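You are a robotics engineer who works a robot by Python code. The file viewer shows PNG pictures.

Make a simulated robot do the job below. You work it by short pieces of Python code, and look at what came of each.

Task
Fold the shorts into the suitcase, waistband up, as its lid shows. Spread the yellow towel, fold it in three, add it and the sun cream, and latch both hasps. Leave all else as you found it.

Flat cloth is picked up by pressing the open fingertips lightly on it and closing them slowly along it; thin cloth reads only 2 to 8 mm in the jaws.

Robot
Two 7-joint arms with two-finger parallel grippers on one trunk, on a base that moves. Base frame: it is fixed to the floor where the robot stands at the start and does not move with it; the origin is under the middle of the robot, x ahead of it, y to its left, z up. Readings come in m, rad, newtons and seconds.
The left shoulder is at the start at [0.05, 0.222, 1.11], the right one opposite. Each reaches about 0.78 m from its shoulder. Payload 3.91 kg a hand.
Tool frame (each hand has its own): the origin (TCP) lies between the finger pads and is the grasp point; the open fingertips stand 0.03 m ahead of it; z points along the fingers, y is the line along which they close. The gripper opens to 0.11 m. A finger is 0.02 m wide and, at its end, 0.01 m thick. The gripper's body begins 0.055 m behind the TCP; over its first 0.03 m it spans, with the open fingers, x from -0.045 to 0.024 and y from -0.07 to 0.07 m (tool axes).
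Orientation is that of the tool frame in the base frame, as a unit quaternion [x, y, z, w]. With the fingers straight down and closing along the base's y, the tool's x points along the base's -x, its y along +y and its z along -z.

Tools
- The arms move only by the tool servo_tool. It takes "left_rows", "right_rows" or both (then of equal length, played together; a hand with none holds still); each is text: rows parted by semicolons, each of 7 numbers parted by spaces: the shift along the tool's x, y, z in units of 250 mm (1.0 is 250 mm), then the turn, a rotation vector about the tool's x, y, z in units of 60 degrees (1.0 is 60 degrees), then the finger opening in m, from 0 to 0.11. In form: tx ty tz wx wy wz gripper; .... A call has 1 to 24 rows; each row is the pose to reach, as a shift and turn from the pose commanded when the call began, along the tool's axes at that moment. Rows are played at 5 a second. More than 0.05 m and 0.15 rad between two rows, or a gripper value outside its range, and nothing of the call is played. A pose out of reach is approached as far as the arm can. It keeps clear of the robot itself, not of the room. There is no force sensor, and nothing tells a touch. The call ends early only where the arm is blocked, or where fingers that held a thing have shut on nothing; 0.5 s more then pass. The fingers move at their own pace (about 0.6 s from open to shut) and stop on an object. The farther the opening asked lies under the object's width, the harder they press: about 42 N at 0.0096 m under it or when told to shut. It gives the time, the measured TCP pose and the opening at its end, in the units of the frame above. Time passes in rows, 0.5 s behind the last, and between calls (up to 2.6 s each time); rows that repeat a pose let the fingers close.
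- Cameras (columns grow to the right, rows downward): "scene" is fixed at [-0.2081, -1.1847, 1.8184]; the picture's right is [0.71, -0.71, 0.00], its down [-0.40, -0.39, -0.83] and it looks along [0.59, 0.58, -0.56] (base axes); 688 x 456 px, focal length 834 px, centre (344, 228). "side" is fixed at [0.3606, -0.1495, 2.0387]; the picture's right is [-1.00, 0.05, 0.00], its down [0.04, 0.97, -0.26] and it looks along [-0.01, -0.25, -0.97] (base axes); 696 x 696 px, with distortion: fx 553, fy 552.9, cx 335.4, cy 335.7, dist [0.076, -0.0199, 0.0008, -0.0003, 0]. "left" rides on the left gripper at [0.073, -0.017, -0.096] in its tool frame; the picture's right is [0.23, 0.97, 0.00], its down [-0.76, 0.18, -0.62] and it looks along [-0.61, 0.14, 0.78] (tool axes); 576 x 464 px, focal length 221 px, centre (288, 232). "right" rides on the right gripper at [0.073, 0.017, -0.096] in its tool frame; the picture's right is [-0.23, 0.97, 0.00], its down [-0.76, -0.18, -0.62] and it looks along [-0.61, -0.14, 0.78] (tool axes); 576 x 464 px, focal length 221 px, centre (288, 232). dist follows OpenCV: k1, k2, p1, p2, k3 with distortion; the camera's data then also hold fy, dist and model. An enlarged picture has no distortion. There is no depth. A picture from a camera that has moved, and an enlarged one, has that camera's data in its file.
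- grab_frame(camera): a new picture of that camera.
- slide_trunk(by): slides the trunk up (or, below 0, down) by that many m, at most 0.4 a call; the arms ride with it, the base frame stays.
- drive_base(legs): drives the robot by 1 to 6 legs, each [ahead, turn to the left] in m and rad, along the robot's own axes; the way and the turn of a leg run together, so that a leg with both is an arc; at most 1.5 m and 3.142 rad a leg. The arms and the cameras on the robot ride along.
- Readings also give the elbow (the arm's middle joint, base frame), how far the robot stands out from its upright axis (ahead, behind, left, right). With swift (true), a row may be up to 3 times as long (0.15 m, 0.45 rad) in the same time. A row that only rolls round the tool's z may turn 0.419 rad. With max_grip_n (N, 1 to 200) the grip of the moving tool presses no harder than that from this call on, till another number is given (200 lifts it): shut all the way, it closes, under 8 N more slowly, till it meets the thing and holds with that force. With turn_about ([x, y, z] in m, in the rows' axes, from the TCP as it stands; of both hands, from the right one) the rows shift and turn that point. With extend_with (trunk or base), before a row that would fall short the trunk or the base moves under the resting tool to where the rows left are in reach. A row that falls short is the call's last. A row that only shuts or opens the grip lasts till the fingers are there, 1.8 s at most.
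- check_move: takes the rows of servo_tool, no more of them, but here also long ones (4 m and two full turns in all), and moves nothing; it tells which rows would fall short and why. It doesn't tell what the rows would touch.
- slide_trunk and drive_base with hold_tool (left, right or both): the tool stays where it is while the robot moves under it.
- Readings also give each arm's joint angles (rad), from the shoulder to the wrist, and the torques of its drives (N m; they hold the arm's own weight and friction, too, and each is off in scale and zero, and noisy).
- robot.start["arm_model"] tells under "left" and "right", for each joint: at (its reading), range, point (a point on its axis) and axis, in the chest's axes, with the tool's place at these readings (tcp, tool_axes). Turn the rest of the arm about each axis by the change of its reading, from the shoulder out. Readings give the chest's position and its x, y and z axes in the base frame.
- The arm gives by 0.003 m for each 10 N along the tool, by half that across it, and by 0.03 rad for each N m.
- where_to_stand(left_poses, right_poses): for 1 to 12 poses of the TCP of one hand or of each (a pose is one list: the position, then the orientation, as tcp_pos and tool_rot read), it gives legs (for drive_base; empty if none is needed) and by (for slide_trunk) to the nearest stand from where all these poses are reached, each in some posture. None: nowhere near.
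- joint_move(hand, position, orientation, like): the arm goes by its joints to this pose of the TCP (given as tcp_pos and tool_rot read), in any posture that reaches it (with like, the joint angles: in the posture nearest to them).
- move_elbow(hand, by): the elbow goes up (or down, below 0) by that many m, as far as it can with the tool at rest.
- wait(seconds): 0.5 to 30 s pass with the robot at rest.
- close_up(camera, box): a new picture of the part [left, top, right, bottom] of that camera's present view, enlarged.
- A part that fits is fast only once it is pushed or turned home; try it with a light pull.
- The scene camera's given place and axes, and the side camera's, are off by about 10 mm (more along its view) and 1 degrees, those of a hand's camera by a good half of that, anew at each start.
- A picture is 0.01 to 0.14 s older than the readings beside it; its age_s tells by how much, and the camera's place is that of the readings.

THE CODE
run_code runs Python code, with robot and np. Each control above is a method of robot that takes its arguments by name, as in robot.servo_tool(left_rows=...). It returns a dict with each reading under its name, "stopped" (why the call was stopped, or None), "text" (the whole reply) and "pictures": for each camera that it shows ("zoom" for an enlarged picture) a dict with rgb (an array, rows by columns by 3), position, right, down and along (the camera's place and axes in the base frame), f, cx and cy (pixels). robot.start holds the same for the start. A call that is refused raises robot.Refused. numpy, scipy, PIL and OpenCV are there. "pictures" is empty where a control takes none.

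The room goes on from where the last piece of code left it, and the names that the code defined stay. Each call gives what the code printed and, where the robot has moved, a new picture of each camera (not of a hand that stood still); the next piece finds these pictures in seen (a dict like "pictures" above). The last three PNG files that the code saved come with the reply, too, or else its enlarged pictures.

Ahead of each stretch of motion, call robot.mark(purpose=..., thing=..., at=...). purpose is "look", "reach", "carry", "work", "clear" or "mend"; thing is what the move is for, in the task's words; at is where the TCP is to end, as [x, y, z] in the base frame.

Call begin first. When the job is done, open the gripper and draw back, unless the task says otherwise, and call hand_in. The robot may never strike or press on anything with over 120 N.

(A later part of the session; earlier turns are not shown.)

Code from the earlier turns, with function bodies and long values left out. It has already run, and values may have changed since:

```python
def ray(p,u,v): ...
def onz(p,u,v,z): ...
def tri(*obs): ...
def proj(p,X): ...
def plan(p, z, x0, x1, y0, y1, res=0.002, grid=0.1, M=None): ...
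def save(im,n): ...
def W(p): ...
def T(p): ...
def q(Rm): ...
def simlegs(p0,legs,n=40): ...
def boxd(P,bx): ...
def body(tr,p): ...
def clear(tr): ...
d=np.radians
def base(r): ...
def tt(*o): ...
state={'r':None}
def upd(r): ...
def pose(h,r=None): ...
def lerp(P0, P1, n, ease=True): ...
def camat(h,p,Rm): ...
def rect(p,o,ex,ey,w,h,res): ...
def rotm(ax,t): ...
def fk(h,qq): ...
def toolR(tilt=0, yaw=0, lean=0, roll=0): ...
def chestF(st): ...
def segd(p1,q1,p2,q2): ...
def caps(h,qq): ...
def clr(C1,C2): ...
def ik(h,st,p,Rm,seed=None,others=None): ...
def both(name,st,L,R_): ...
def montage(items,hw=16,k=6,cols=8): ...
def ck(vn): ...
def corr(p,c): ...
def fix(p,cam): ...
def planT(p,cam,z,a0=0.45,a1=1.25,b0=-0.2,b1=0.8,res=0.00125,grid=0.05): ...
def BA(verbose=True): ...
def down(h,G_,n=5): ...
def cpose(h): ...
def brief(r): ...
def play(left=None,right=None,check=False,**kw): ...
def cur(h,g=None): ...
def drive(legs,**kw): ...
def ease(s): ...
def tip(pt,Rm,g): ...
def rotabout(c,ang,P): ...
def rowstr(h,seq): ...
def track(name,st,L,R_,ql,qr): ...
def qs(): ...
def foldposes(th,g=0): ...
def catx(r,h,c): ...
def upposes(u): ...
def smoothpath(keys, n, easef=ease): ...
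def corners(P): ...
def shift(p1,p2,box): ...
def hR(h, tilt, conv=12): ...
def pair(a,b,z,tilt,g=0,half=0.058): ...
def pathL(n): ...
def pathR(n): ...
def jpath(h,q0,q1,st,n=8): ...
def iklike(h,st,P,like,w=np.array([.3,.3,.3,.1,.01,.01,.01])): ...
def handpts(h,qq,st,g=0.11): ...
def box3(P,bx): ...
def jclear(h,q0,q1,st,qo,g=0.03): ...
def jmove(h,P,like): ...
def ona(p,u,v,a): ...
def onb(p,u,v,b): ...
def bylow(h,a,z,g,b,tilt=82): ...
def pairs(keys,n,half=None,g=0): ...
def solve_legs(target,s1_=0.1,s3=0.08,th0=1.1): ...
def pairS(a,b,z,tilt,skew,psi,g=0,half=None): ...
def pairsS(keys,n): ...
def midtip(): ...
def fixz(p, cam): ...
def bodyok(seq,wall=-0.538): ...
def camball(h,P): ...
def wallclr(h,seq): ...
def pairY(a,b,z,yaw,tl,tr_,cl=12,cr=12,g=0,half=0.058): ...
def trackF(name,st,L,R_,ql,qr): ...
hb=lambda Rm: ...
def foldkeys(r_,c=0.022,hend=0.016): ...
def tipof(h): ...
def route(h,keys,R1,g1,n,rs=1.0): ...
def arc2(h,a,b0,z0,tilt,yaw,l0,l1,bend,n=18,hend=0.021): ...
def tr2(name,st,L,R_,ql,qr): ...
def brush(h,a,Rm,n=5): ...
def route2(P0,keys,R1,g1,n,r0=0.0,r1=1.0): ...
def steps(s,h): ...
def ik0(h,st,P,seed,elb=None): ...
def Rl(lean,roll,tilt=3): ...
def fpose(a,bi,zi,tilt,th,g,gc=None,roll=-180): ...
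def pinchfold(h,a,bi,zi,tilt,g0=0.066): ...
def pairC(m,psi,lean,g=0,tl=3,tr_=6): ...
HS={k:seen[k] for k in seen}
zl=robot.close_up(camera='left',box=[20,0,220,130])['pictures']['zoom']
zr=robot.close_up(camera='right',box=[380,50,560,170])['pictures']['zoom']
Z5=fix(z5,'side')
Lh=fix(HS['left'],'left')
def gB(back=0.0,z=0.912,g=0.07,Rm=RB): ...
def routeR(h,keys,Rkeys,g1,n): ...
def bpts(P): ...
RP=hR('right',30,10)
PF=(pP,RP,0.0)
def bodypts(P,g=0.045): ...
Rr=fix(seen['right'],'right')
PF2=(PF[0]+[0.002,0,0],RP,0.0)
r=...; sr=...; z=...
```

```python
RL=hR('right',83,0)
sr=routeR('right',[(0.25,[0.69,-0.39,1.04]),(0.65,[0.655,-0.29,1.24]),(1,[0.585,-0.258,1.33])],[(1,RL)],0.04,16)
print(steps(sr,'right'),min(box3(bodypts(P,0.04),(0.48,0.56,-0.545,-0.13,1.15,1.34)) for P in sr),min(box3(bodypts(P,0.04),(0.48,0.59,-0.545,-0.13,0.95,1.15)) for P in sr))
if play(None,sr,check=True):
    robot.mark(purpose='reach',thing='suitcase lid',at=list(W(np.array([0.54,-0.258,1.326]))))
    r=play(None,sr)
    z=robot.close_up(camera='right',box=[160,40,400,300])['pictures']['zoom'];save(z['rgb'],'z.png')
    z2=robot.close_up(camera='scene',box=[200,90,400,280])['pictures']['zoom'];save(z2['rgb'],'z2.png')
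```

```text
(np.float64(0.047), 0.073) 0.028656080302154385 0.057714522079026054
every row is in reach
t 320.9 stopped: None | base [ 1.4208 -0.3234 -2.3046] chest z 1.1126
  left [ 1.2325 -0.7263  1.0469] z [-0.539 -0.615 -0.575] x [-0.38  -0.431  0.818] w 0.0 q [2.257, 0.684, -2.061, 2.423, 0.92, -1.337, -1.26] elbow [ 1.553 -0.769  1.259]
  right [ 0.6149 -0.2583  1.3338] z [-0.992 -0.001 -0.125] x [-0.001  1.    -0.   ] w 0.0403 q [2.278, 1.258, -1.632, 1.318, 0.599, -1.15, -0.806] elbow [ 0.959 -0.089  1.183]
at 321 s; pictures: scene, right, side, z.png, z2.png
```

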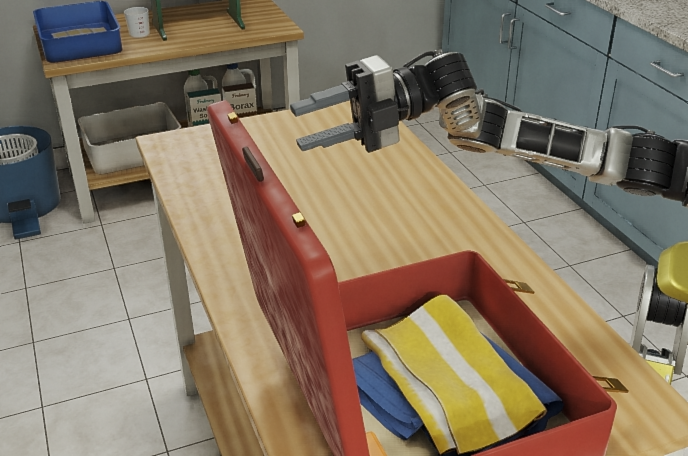

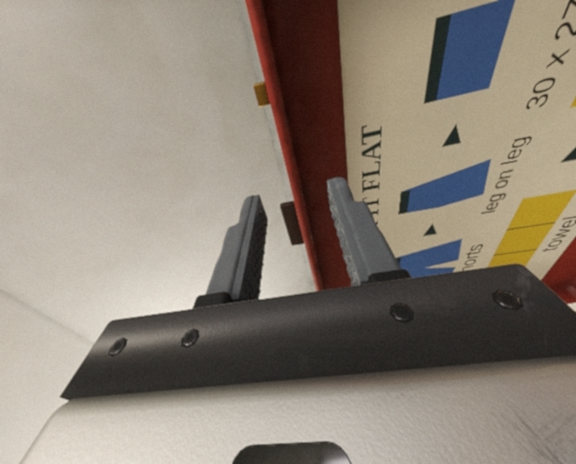

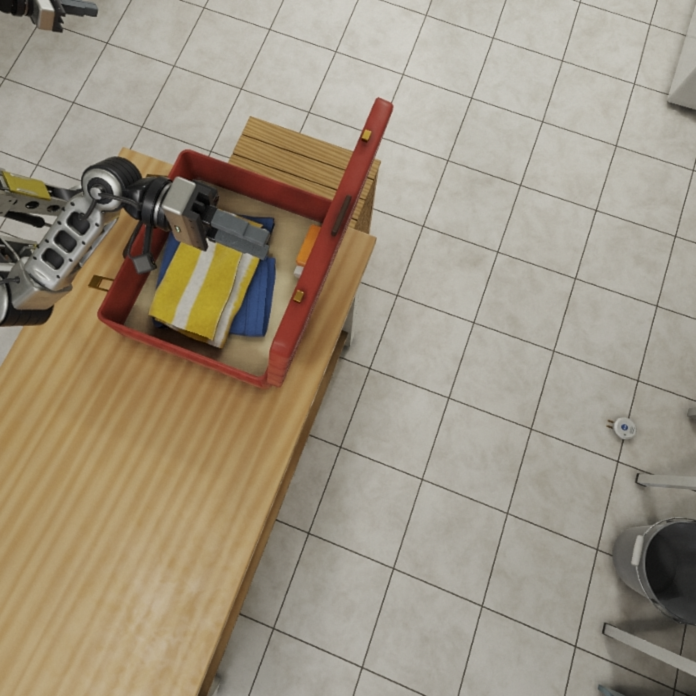

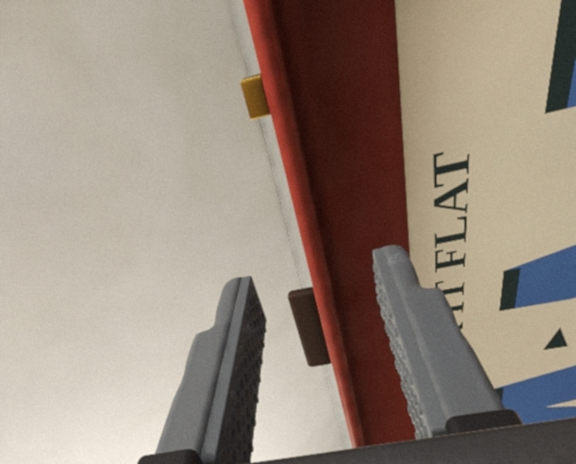

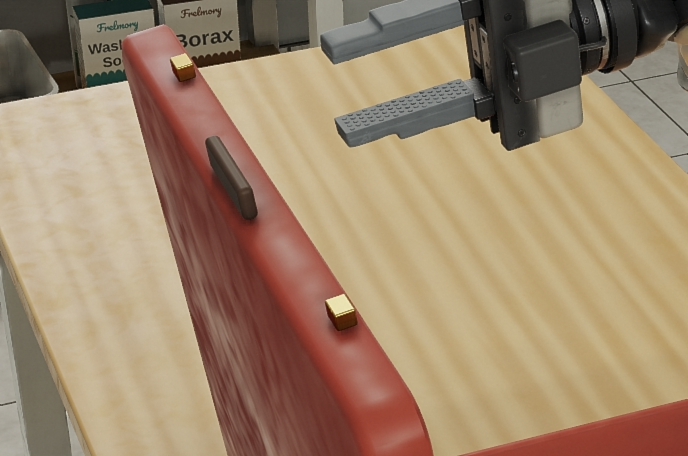

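```python
ZR=fix(z,'right');ZC=fix(z2,'scene');Rr=fix(seen['right'],'right')
print('tab',tt((ZR,289,292),(Z5,371,302)),tt((ZR,307,365),(Z5,324,411)))
print('catch',tt((ZR,241,79),(Z5,421,113)),tt((ZR,250,118),(Z5,412,138)))
# rim edge from side camera (a as function of z)
for zz in(1.322,1.327): print('rim a',[T(onz(Z5,u,v,zz)).round(4) for u,v in[(325,322),(232,540)]],'outer skin',[T(onz(Z5,u,v,zz-0.008)).round(4) for u,v in[(385,362),(296,575)]])
for a_ in(0.527,): print('rim outer',[ona(ZR,u,v,a_) for u,v in[(245,0),(312,290),(353,447)]],'inner',[ona(ZR,u,v,a_) for u,v in[(270,0),(330,290),(366,440)]])
Lp=fix(HS['left'],'left')
print('paper top edge',[ona(ZR,u,v,0.50) for u,v in[(396,0),(408,230)]])
```

```text
tab (array([ 0.4915, -0.3361,  1.3545]), [0.022, 0.022]) (array([ 0.5217, -0.3248,  1.3353]), [0.0204, 0.0204])
catch (array([ 0.4884, -0.2934,  1.4017]), [0.1122, 0.1122]) (array([ 0.4851, -0.3008,  1.3951]), [0.1001, 0.1001])
rim a [array([ 0.5261, -0.3574,  1.322 ]), array([ 0.5273, -0.2368,  1.322 ])] outer skin [array([ 0.4927, -0.3515,  1.314 ]), array([ 0.4943, -0.2337,  1.314 ])]
rim a [array([ 0.5251, -0.3549,  1.327 ]), array([ 0.5263, -0.2351,  1.327 ])] outer skin [array([ 0.492 , -0.3491,  1.319 ]), array([ 0.4936, -0.2321,  1.319 ])]
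rim outer [array([ 0.527 , -0.1775,  1.3288]), array([ 0.527 , -0.2952,  1.3302]), array([ 0.527 , -0.4345,  1.3284])] inner [array([ 0.527 , -0.1794,  1.3205]), array([ 0.527 , -0.2981,  1.321 ]), array([ 0.527 , -0.4302,  1.318 ])]
paper top edge [array([ 0.5   , -0.1892,  1.2681]), array([ 0.5   , -0.2896,  1.2689])]
at 321 s; pictures: none, as the robot has not moved
```

```python
HG=np.array([0.581,0.9605]);BL=-0.258
def lidpose(phi,delta,g,L=0.019,gc=None,rin=0.364):
    u=np.array([np.cos(d(phi)),np.sin(d(phi))]);n=np.array([-u[1],u[0]]);c,s=np.cos(d(delta)),np.sin(d(delta))
    f=c*n-s*u;m=c*u+s*n;p=HG+rin*u+L*f+g/2*m
    return tip([p[0],BL,p[1]],hR('right',180-phi-delta,0),g if gc is None else gc)
G=lidpose(98.3,0,0.0085,gc=0.034);print(G[0]+0.03*G[1][:,2],G[1][:,2])
s1=lerp(cur('right'),G,6)+[(G[0],G[1],0.0)]
s2=[lidpose(98.3-28.3*ease(i/10),0,0.0085,gc=0.0) for i in range(1,11)]
if play(None,s1+s2,check=True):
    r=play(None,s1,max_grip_n=22)
    print(r['right_width'])
    z=robot.close_up(camera='right',box=[160,40,400,300])['pictures']['zoom'];save(z['rgb'],'z.png')
```

```text
[ 0.509  -0.258   1.3222] [-0.9895  0.     -0.1444]
every row is in reach
t 323.9 stopped: None | base [ 1.4208 -0.3234 -2.3046] chest z 1.1117
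  left [ 1.2326 -0.7263  1.0469] z [-0.539 -0.615 -0.575] x [-0.38  -0.431  0.818] w 0.0 q [2.258, 0.684, -2.059, 2.423, 0.923, -1.337, -1.262] elbow [ 1.553 -0.769  1.258]
  right [ 0.539  -0.2579  1.3276] z [-0.99  -0.001 -0.142] x [-0.001  1.    -0.001] w 0.0077 q [2.215, 1.056, -1.691, 0.817, 0.726, -0.862, -0.93] elbow [ 0.949 -0.144  1.208]
0.0077
at 324 s; pictures: scene, right, side, z.png
```

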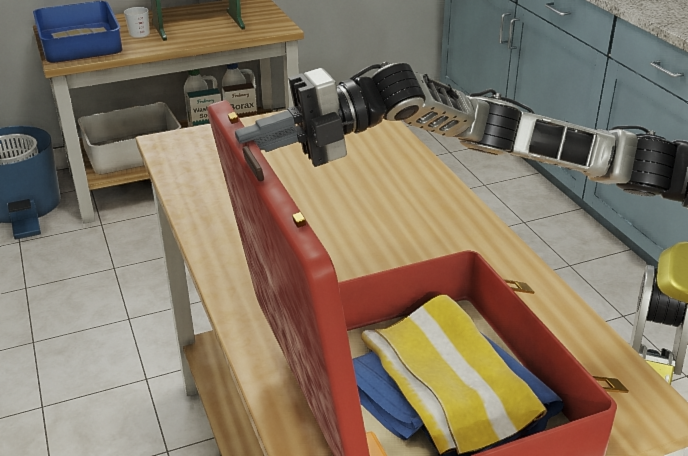

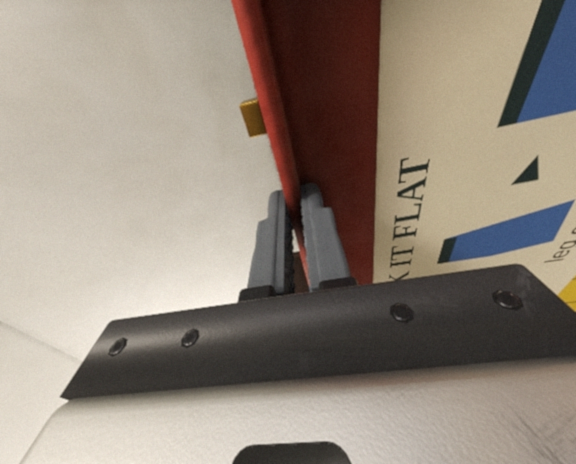

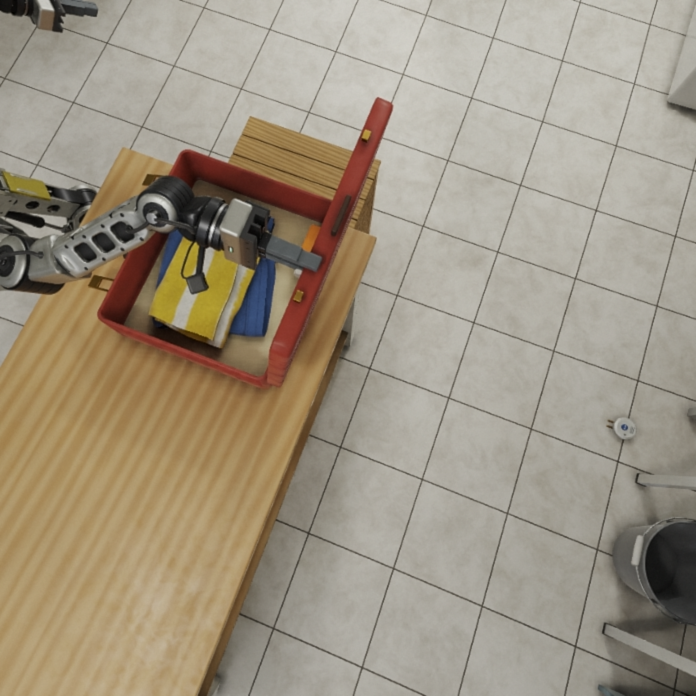

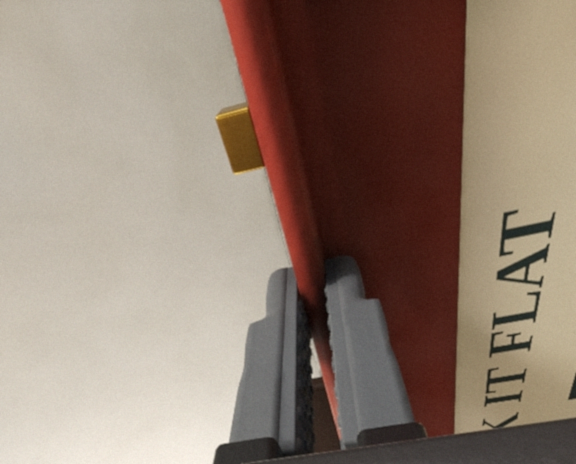

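```python
s2=[lidpose(98.3-28.3*ease(i/10),0,0.0080,gc=0.0,rin=0.3652) for i in range(1,11)]
robot.mark(purpose='work',thing='suitcase lid',at=list(W(s2[-1][0])))
r=play(None,s2);print('cmd',s2[-1][0].round(4),s2[-1][1][:,2].round(3),r['right_joint torques'])
z=robot.close_up(camera='right',box=[160,40,400,300])['pictures']['zoom'];save(z['rgb'],'z.png')
```

```text
t 326.4 stopped: None | base [ 1.4208 -0.3234 -2.3046] chest z 1.1117
  left [ 1.2323 -0.7265  1.0467] z [-0.539 -0.614 -0.576] x [-0.381 -0.432  0.817] w 0.0 q [2.26, 0.684, -2.059, 2.423, 0.923, -1.337, -1.262] elbow [ 1.553 -0.769  1.258]
  right [ 0.7188 -0.2594  1.303 ] z [-0.938  0.     0.347] x [0.001 1.    0.003] w 0.0078 q [2.147, 1.614, -1.682, 1.995, -0.037, -1.152, -0.332] elbow [ 0.996 -0.017  1.114]
cmd [ 0.7176 -0.258   1.3037] [-0.94   0.     0.342] [6.04, -5.1, 7.17, -1.11, -0.98, 0.1, -0.05]
at 326 s; pictures: scene, right, side, z.png
```

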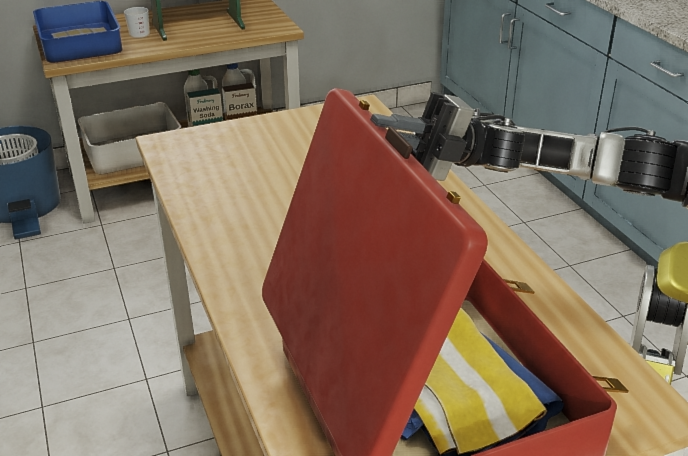

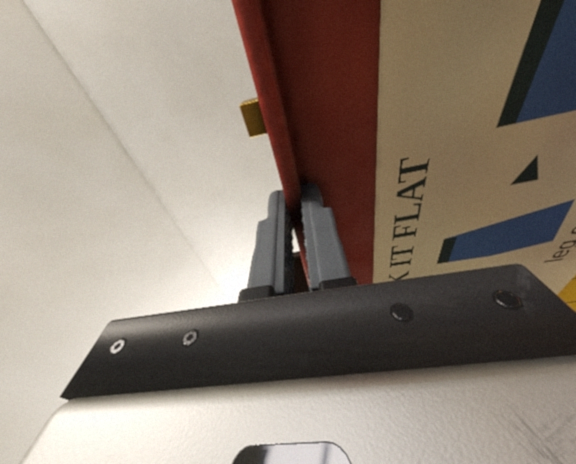

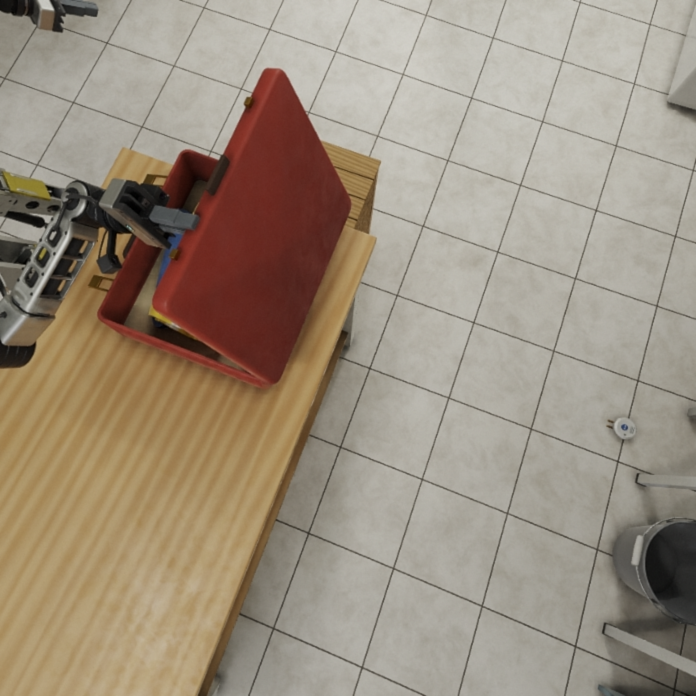

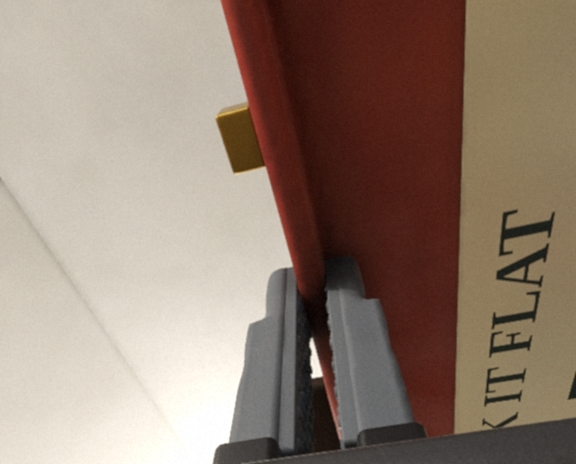

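```python
RIN=0.3652
s3=[lidpose(p,dl,g,L=0.020,rin=RIN) for p,dl,g in[(69.6,2,0.013),(68.5,6,0.015),(66.8,11,0.018),(64.8,17,0.020),(62.5,22.5,0.023),(60.4,27,0.025),(58.8,30,0.027),(58,31,0.027)]]
print(steps(s3,'right'))
if play(None,s3,check=True):
    robot.mark(purpose='work',thing='suitcase lid',at=list(W(s3[-1][0])))
    r=play(None,s3);print('cmd',s3[-1][0].round(4))
    z=robot.close_up(camera='right',box=[160,40,400,300])['pictures']['zoom'];save(z['rgb'],'z.png')
    z2=robot.close_up(camera='scene',box=[360,70,520,200])['pictures']['zoom'];save(z2['rgb'],'z2.png')
```

```text
(np.float64(0.014), 0.07)
every row is in reach
t 328.4 stopped: None | base [ 1.4208 -0.3234 -2.3046] chest z 1.1117
  left [ 1.2325 -0.7262  1.0469] z [-0.539 -0.615 -0.575] x [-0.38  -0.431  0.818] w 0.0 q [2.258, 0.684, -2.059, 2.423, 0.923, -1.337, -1.262] elbow [ 1.553 -0.769  1.258]
  right [ 0.7848 -0.2576  1.2828] z [-1.     0.     0.019] x [ 0.     1.    -0.001] w 0.0255 q [2.234, 1.6, -1.538, 2.197, 0.429, -1.553, -0.559] elbow [ 0.995 -0.019  1.119]
cmd [ 0.7848 -0.258   1.2835]
at 328 s; pictures: scene, right, side, z.png, z2.png
```

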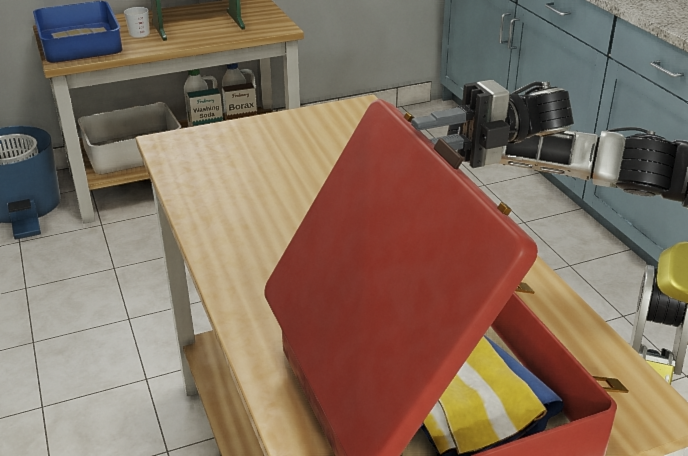

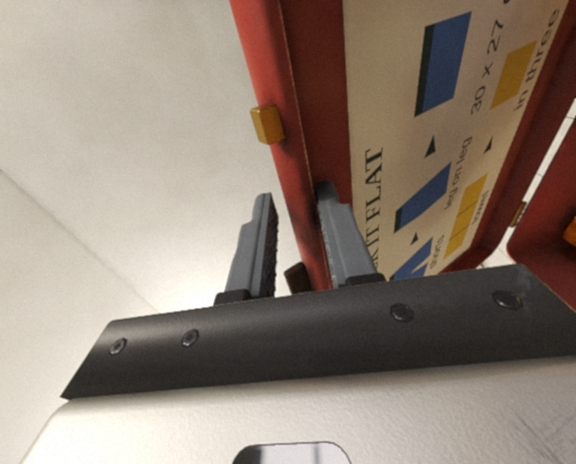

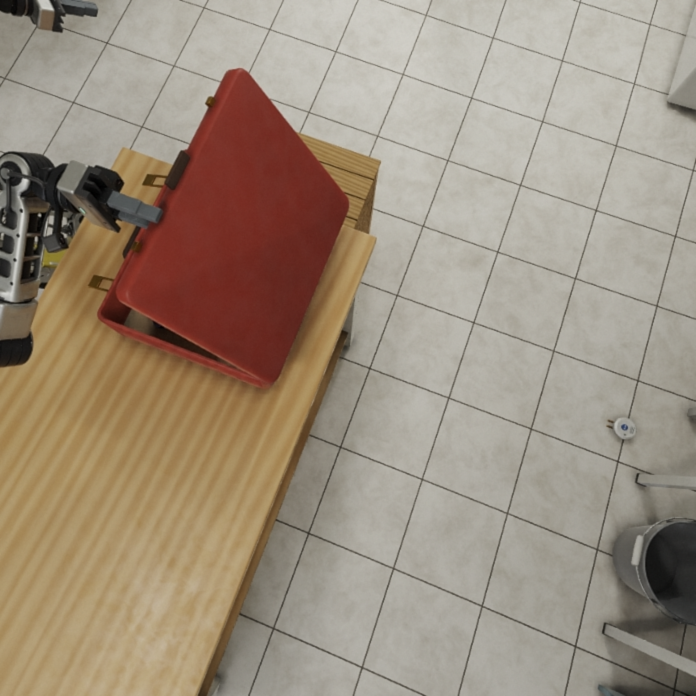

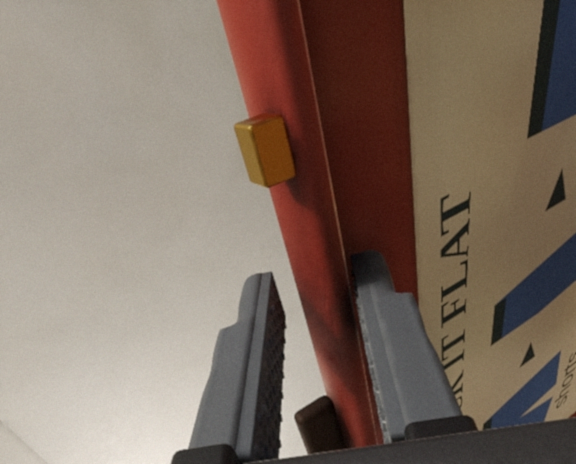

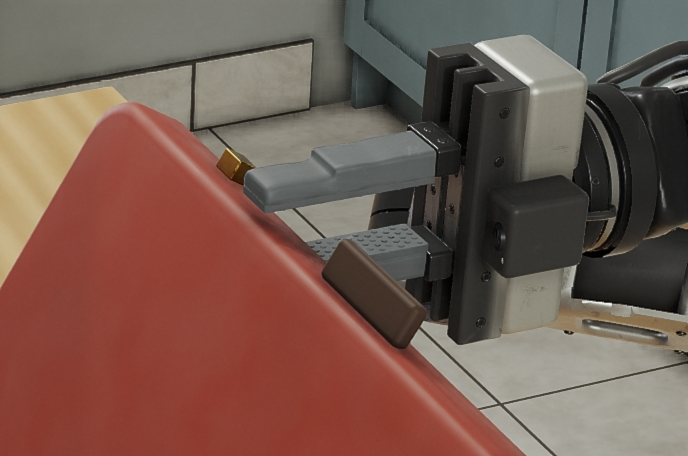

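```python
lg=[[-0.10,d(-45)]];print(simlegs(base(state['r']),lg)[-1])
r=drive(lg,hold_tool='right')
z=robot.close_up(camera='right',box=[160,40,400,300])['pictures']['zoom'];save(z['rgb'],'z.png')
```

```text
[ 1.5088 -0.2815 -3.09  ]
t 335.6 stopped: None | base [ 1.5083 -0.2798  3.1844] chest z 1.1126
  left [ 1.0885 -0.4298  1.0462] z [-0.819 -0.047 -0.571] x [-0.57  -0.032  0.821] w 0.0 q [2.248, 0.682, -2.056, 2.424, 0.911, -1.347, -1.255] elbow [ 1.281 -0.688  1.257]
  right [ 0.7842 -0.2518  1.2828] z [-1.     0.016  0.015] x [0.016 1.    0.001] w 0.0257 q [1.939, 0.141, -1.639, 0.953, 0.449, -0.901, -0.243] elbow [ 1.17  -0.052  1.218]
at 336 s; pictures: scene, right, left, side, z.png
```

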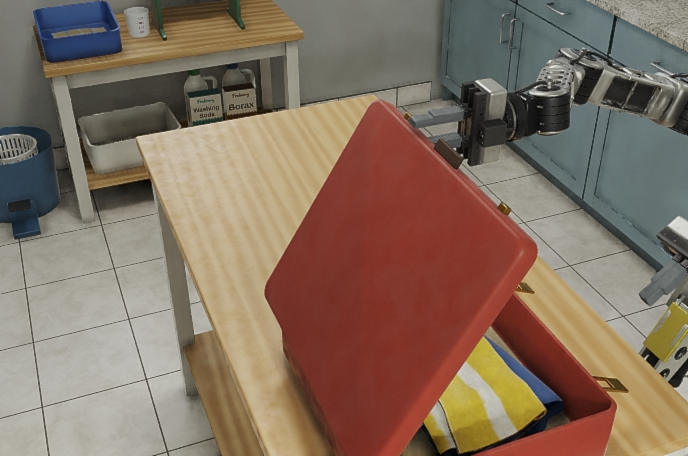

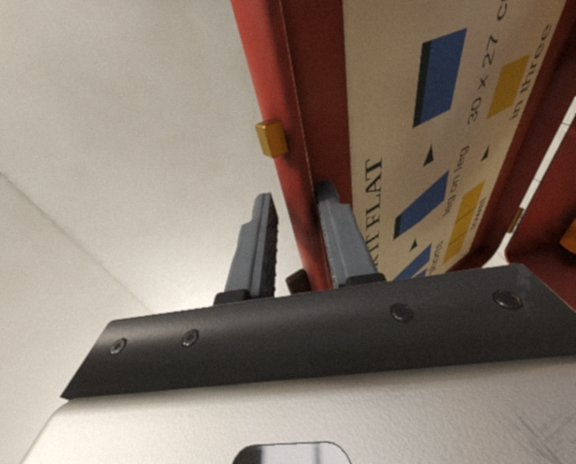

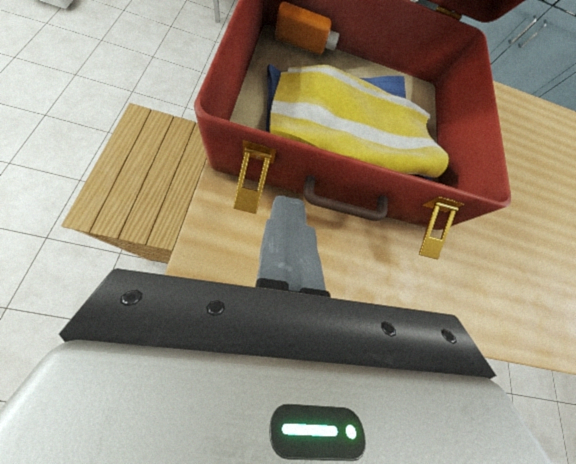

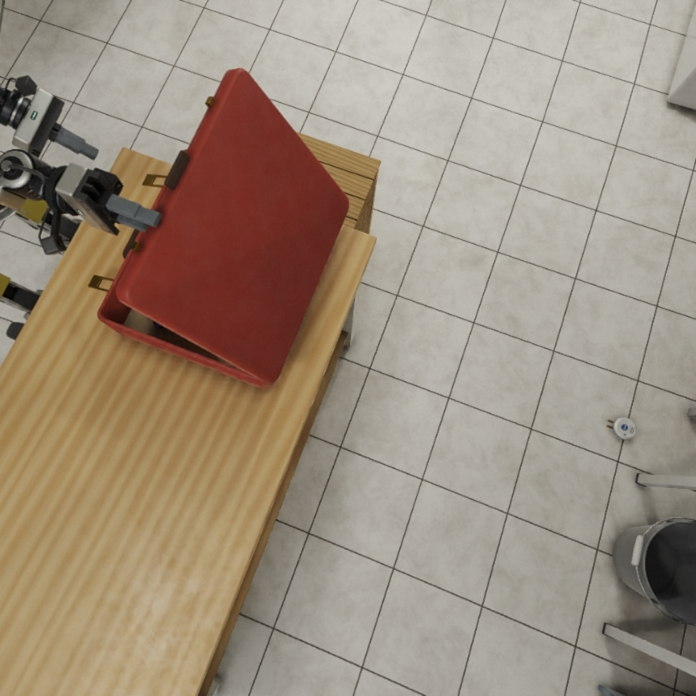

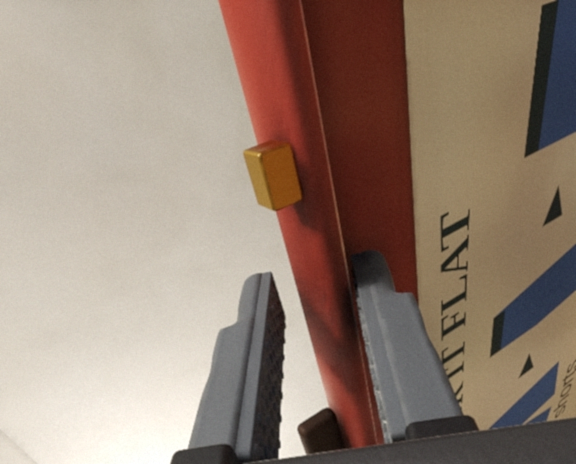

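```python
HS3={k:seen[k] for k in seen}
BL=-0.2525
s4=[]
for i in range(1,21):
    s=ease(i/20);phi=58+(2.0-58)*s;el=1-11*s
    dl=90-phi-el;g=np.interp(dl,[31,45,60,100],[0.027,0.037,0.042,0.044]);L=np.interp(phi,[2,12,58],[0.011,0.019,0.020])
    s4.append(lidpose(phi,dl,g,L=L,rin=RIN))
print(steps(s4,'right'));print(bodypts(s4[-1],0.044).round(3))
if play(None,s4,check=True):
    robot.mark(purpose='work',thing='suitcase lid',at=list(W(s4[-1][0])))
    r=play(None,s4);print('cmd',s4[-1][0].round(4))
    z=robot.close_up(camera='right',box=[160,40,400,300])['pictures']['zoom'];save(z['rgb'],'z.png')
```

```text
(np.float64(0.022), 0.016)
[[ 1.003 -0.298  1.077]
 [ 1.032 -0.298  1.082]
 [ 1.027 -0.298  0.939]
 [ 1.057 -0.298  0.944]
 [ 1.003 -0.228  1.077]
 [ 1.032 -0.228  1.082]
 [ 1.027 -0.228  0.939]
 [ 1.057 -0.228  0.944]
 [ 0.926 -0.262  1.024]
 [ 0.937 -0.262  0.961]
 [ 0.926 -0.242  1.024]
 [ 0.937 -0.242  0.961]]
every row is in reach
t 340.0 stopped: None | base [ 1.5085 -0.2798  3.1844] chest z 1.1116
  left [ 1.0888 -0.4297  1.046 ] z [-0.819 -0.046 -0.572] x [-0.571 -0.03   0.821] w 0.0 q [2.251, 0.682, -2.054, 2.424, 0.915, -1.346, -1.258] elbow [ 1.282 -0.689  1.256]
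  right [ 0.9614 -0.2524  0.998 ] z [-0.985 -0.002 -0.171] x [-0.001  1.    -0.004] w 0.0452 q [1.6, 0.4, -1.88, 1.939, 0.086, -1.539, 0.288] elbow [1.163 0.024 1.114]
cmd [ 0.9609 -0.2525  0.9982]
at 340 s; pictures: scene, right, side, z.png
```

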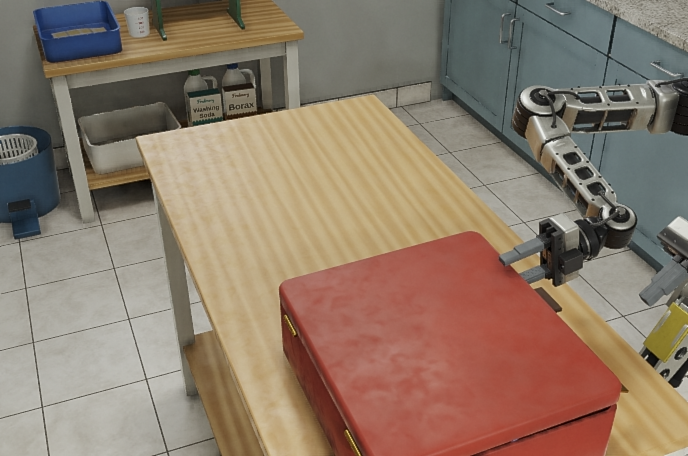

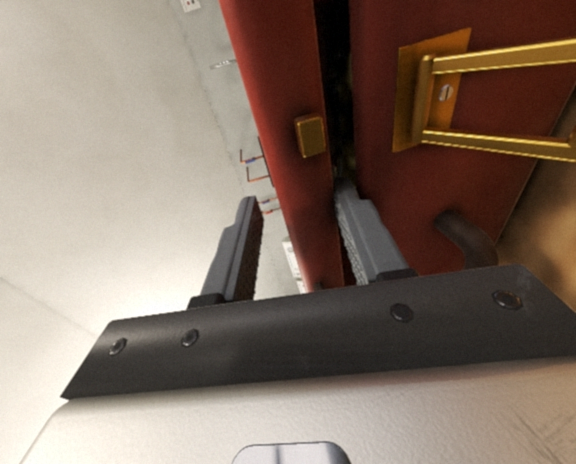

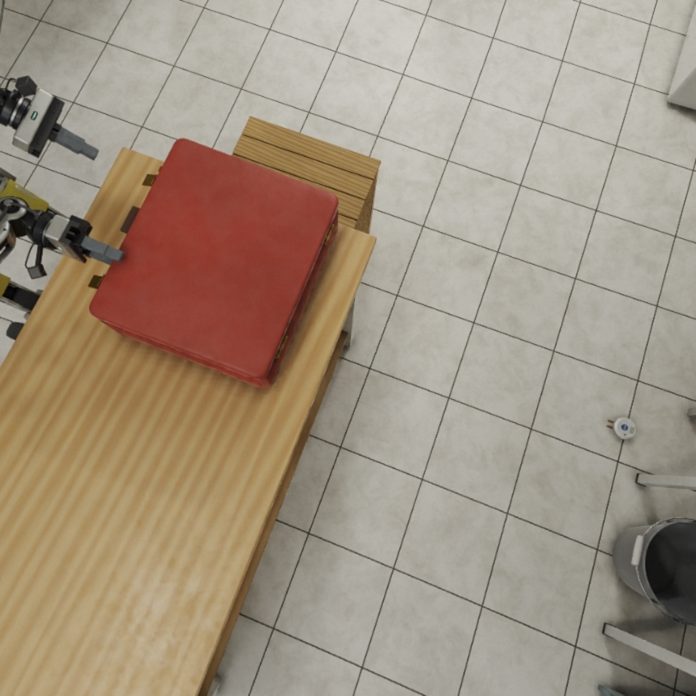

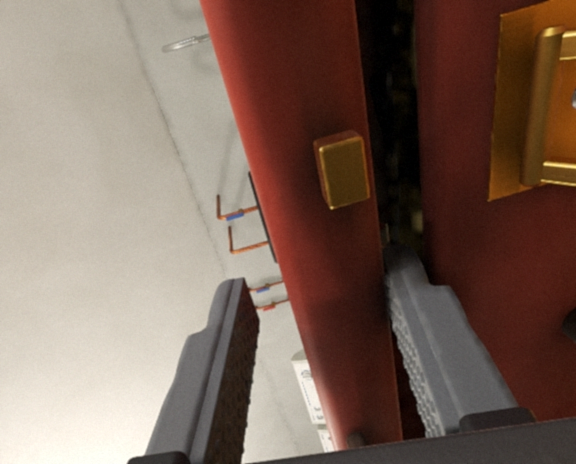

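```python
Rr=fix(seen['right'],'right');ZR0=fix(zr,'right');L3=fix(HS3['left'],'left');ZL0=fix(zl,'left')
print('R barrel +b',tt((Rr,427,57),(ZR0,141,207)),'-b',tt((Rr,418,146),(ZR0,117,368)))
zz=robot.close_up(camera='left',box=[215,125,295,225])['pictures']['zoom'];save(zz['rgb'],'z.png')
zz2=robot.close_up(camera='left',box=[405,180,485,270])['pictures']['zoom'];save(zz2['rgb'],'z2.png')
ZZ=fix(z,'right')
print('catch corners',[ona(ZZ,u,v,0.963) for u,v in[(316,148),(352,140),(362,200),(327,208)]])
print('lid rim',[ona(ZZ,u,v,0.953) for u,v in[(355,20),(378,230)]],'base rim',[ona(ZZ,u,v,0.953) for u,v in[(415,20),(422,230)]],'lid top',[ona(ZZ,u,v,0.948) for u,v in[(203,10),(280,265)]])
```

```text
R barrel +b (array([ 0.9601, -0.1944,  0.9361]), [0.0002, 0.0002]) -b (array([ 0.9604, -0.2262,  0.9347]), [0.0014, 0.0014])
catch corners [array([ 0.963 , -0.2027,  0.9884]), array([ 0.963 , -0.2032,  0.9806]), array([ 0.963 , -0.2163,  0.9802]), array([ 0.963 , -0.2158,  0.9886])]
lid rim [array([ 0.953 , -0.184 ,  0.9742]), array([ 0.953 , -0.2295,  0.9744])] base rim [array([ 0.953 , -0.1868,  0.9617]), array([ 0.953 , -0.2332,  0.962 ])] lid top [array([ 0.948 , -0.1757,  1.0031]), array([ 0.948 , -0.2337,  1.0027])]
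at 340 s; pictures: z.png, z2.png
```

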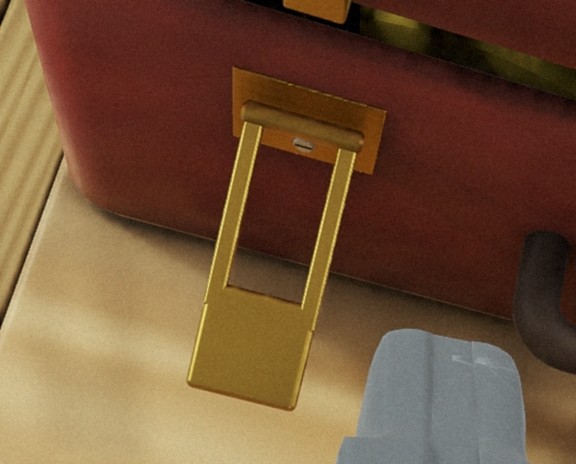

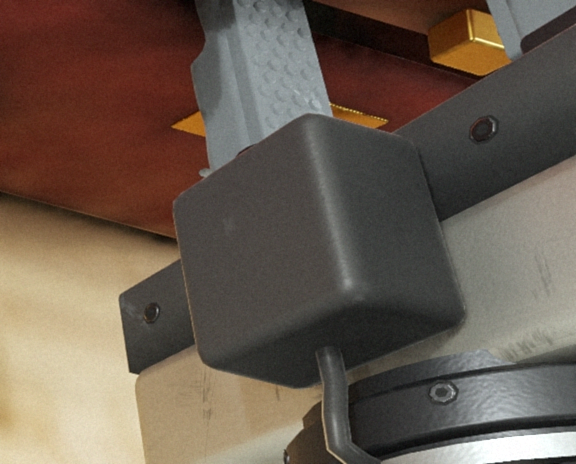

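```python
PIV={'right':np.array([0.960,-0.2105,0.9355]),'left':np.array([0.9572,-0.468,0.9355])};HL={'right':0.078,'left':0.077}
def Rhasp(h,e): return hR('right',90-e,0) if h=='right' else toolR(90-e,0)
def hasppose(h,th,ell=0.014,push=0.0,gap=0.0,e=None):
    e=np.interp(th,[-29,20,90],[35,27,15]) if e is None else e
    u=np.array([np.cos(d(th)),0,np.sin(d(th))]);nu=np.array([-u[2],0,u[0]]);f=np.array([-np.cos(d(e)),0,-np.sin(d(e))]);m=np.array([-np.sin(d(e)),0,np.cos(d(e))])
    E=PIV[h]+HL[h]*u-0.0025*nu+ell*f if th<e else PIV[h]+(HL[h]-ell)*u-0.0025*nu
    return tip(E-(0.010+gap)*m+push*nu,Rhasp(h,e),0.0)
c=cur('right');e=-c[1][:,2]
s5=[(c[0]+s*e+[0,0,-0.001],c[1],c[2]) for s in(0.006,0.014,0.024,0.036)]
robot.mark(purpose='clear',thing='suitcase lid',at=list(W(s5[-1][0])))
r=play(None,s5,max_grip_n=200)
z=robot.close_up(camera='left',box=[180,80,520,290])['pictures']['zoom'];save(z['rgb'],'z.png')
```

```text
t 341.2 stopped: None | base [ 1.5085 -0.2798  3.1844] chest z 1.1118
  left [ 1.0889 -0.4299  1.0462] z [-0.819 -0.047 -0.571] x [-0.57  -0.032  0.821] w 0.0 q [2.25, 0.684, -2.056, 2.424, 0.915, -1.346, -1.258] elbow [ 1.282 -0.689  1.257]
  right [ 0.9973 -0.2517  1.0042] z [-0.985 -0.001 -0.171] x [ 0.     1.    -0.005] w 0.045 q [1.595, 0.407, -1.866, 2.068, 0.086, -1.665, 0.286] elbow [1.163 0.026 1.113]
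at 341 s; pictures: scene, right, side, z.png
```

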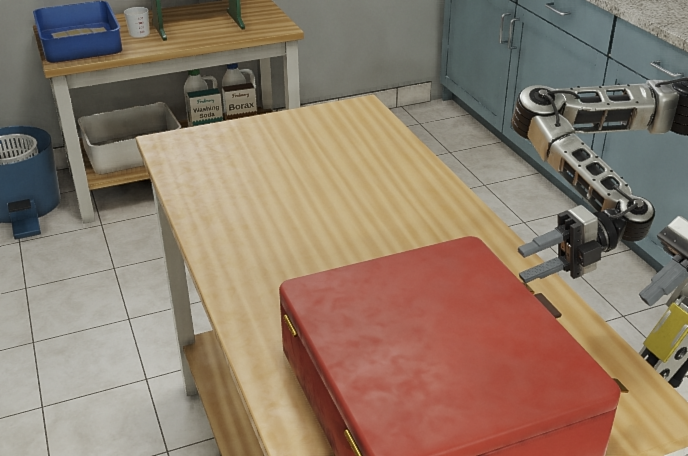

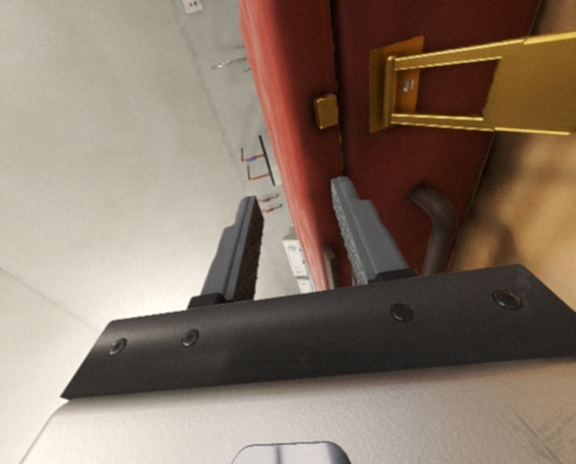

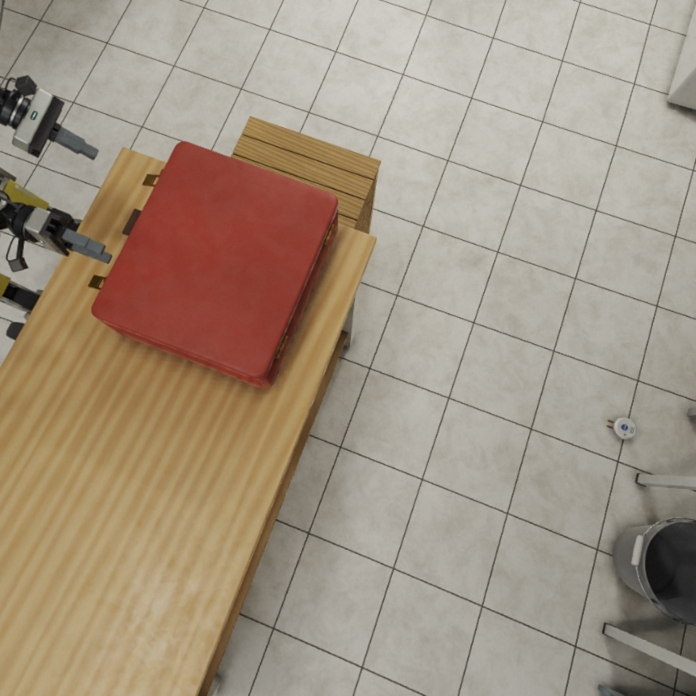

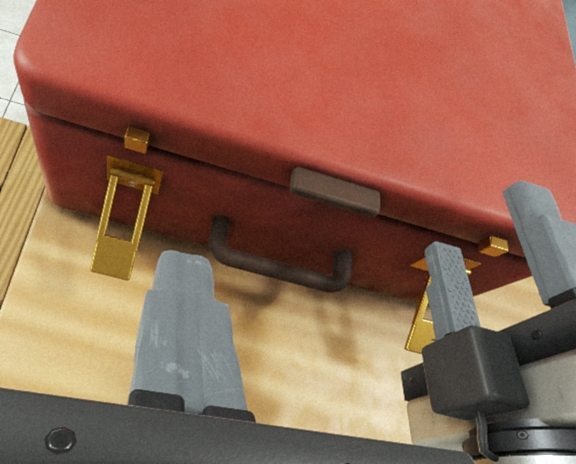

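```python
def hasppts(h,th):
    u=np.array([np.cos(d(th)),0,np.sin(d(th))]);nu=np.array([-u[2],0,u[0]])
    return np.array([PIV[h]+r_*u+[0,b,0]+k*nu for r_ in np.linspace(0,HL[h],14) for b in(-0.014,0,0.014) for k in(-0.0025,0.0025)])
def fingclr(P,pts):
    q_=(pts-P[0])@P[1];g=P[2]
    def bx(lo,hi): return np.linalg.norm(np.maximum(0,np.maximum(np.array(lo)-q_,q_-np.array(hi))),axis=1).min()
    return min(bx([-.01,-g/2-.010,0.005],[.01,g/2+.010,.03]),bx([-.012,-g/2-.016,-.055],[.012,g/2+.016,0.005]),bx([-.045,-.07,-.1],[.024,.07,-.055]))
U0=hasppose('right',-29,gap=0.004);tU=U0[0]+0.03*U0[1][:,2];print(tU,bodypts(U0,0)[:,2].min())
n=14
sr=routeR('right',[(0.3,[1.025,-0.243,0.962]),(0.6,[1.054,-0.22,0.912]),(0.8,tU-0.024*U0[1][:,2]),(1,tU)],[(0.75,U0[1]),(1,U0[1])],0.0,n)
sr=[(P[0],P[1],max(0,0.044*(1-(i+1)/6))) for i,P in enumerate(sr)]
RPl=toolR(42,0);tP=np.array([0.912,-0.378,0.9935])
sl=routeR('left',[(0.45,[0.96,-0.395,1.04]),(0.75,[0.916,-0.379,1.015]),(1,tP)],[(0.7,RPl),(1,RPl)],0.0,n)
print(steps(sl,'left'),steps(sr,'right'),[round(fingclr(P,hasppts('right',-29)),3) for P in sr])
fl=[hasppose('right',-29+119*ease(i/16)) for i in range(1,17)]
if play(sl,sr,check=True) and play(None,sr[1::2]+fl,check=True):
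    robot.mark(purpose='reach',thing='hasp',at=list(W(U0[0])))
    r=play(sl,sr);print('left dev',(pose('left')[0]-sl[-1][0]).round(4))
    z=robot.close_up(camera='right',box=[160,40,440,300])['pictures']['zoom'];save(z['rgb'],'z.png')
```

```text
[ 1.0236 -0.2105  0.876 ] 0.8674134556135862
(np.float64(0.02), 0.03) (np.float64(0.019), 0.052) [np.float64(0.039), np.float64(0.042), np.float64(0.044), np.float64(0.045), np.float64(0.042), np.float64(0.037), np.float64(0.031), np.float64(0.028), np.float64(0.02), np.float64(0.011), np.float64(0.007), np.float64(0.005), np.float64(0.005), np.float64(0.004)]
every row is in reach
every row is in reach
t 344.6 stopped: None | base [ 1.5085 -0.2798  3.1844] chest z 1.1122
  left [ 0.9325 -0.3779  1.0209] z [-0.676 -0.001 -0.737] x [-0.737 -0.001  0.676] w 0.0 q [2.026, 0.384, -2.018, 1.632, 1.236, -1.028, -1.775] elbow [ 1.215 -0.612  1.229]
  right [ 1.0495 -0.21    0.8938] z [-0.818  0.003 -0.576] x [0.001 1.    0.003] w 0.0 q [1.445, 0.56, -1.864, 2.182, 0.328, -1.557, 0.265] elbow [1.183 0.069 1.074]
left dev [0.0004 0.0001 0.0051]
at 345 s; pictures: scene, right, left, side, z.png
```

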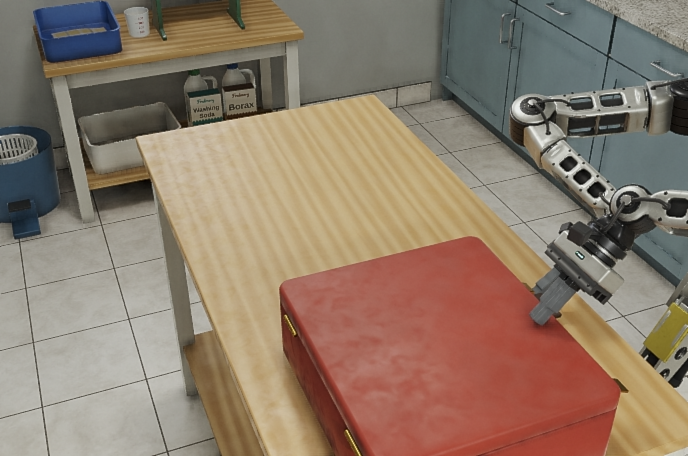

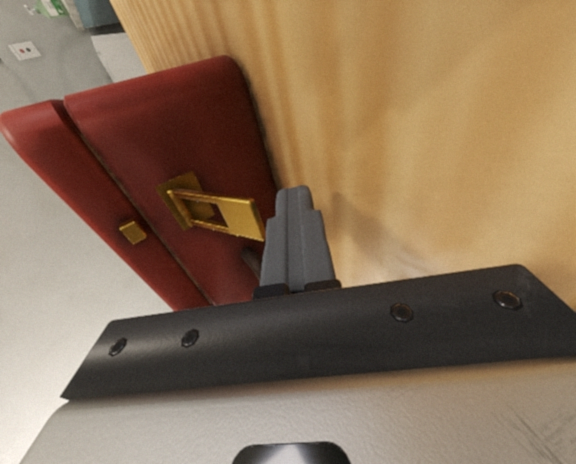

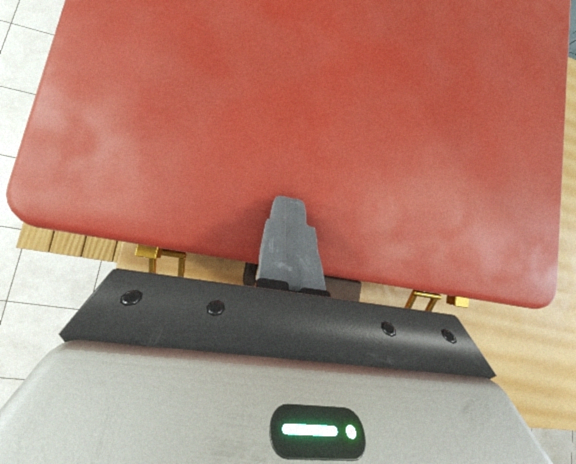

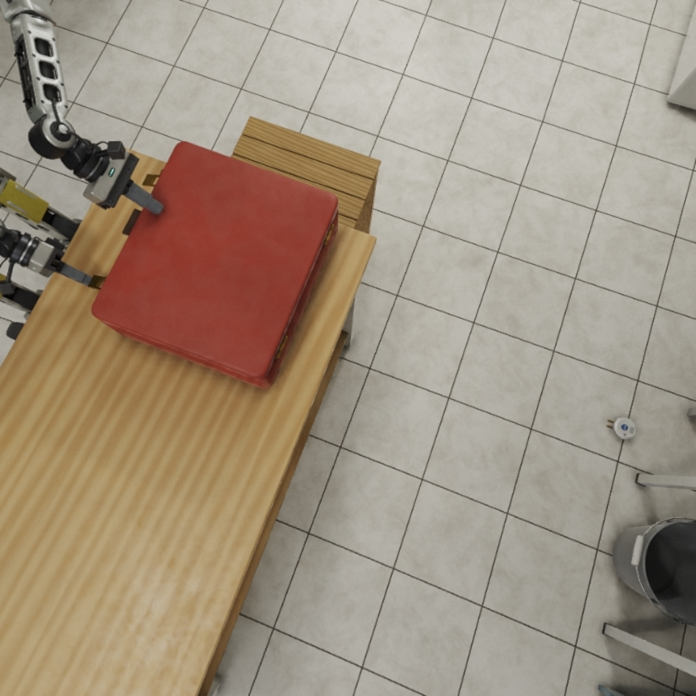

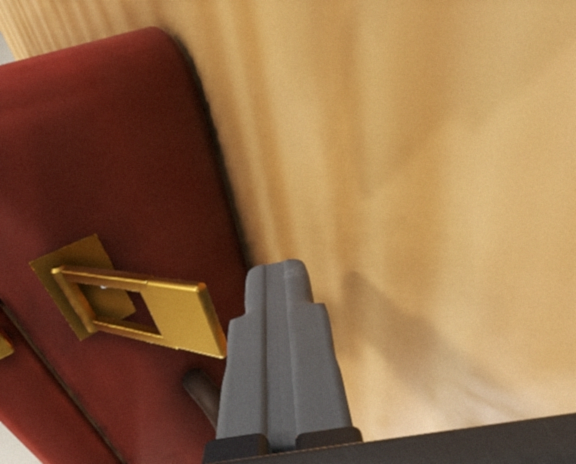

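```python
fl=[hasppose('right',-29+119*ease(i/18)) for i in range(1,19)]
c=cur('left');sl=[(c[0]+[0,0,-0.002*min(1,(i+1)/8)],c[1],0.0) for i in range(18)]
print(steps(fl,'right'))
robot.mark(purpose='work',thing='hasp',at=list(W(fl[-1][0])))
r=play(sl,fl);print('right dev',(pose('right')[0]-fl[-1][0]).round(4),'left dev',(pose('left')[0]-sl[-1][0]).round(4))
z=robot.close_up(camera='right',box=[220,90,440,290])['pictures']['zoom'];save(z['rgb'],'z.png')
z2=robot.close_up(camera='left',box=[380,250,520,350])['pictures']['zoom'];save(z2['rgb'],'z2.png')
```

```text
(np.float64(0.011), 0.025)
t 349.0 stopped: None | base [ 1.5085 -0.2798  3.1844] chest z 1.1126
  left [ 0.9326 -0.3779  1.0208] z [-0.678 -0.002 -0.735] x [-0.735 -0.001  0.678] w 0.0 q [2.025, 0.384, -2.019, 1.634, 1.229, -1.026, -1.772] elbow [ 1.215 -0.612  1.229]
  right [ 0.9953 -0.2108  0.9984] z [-0.966  0.003 -0.259] x [0.003 1.    0.   ] w 0.0 q [1.595, 0.565, -1.84, 2.142, 0.148, -1.573, 0.234] elbow [1.181 0.069 1.114]
right dev [ 0.0012 -0.0003  0.0008] left dev [0.0005 0.0001 0.007 ]
at 349 s; pictures: scene, right, side, z.png, z2.png
```

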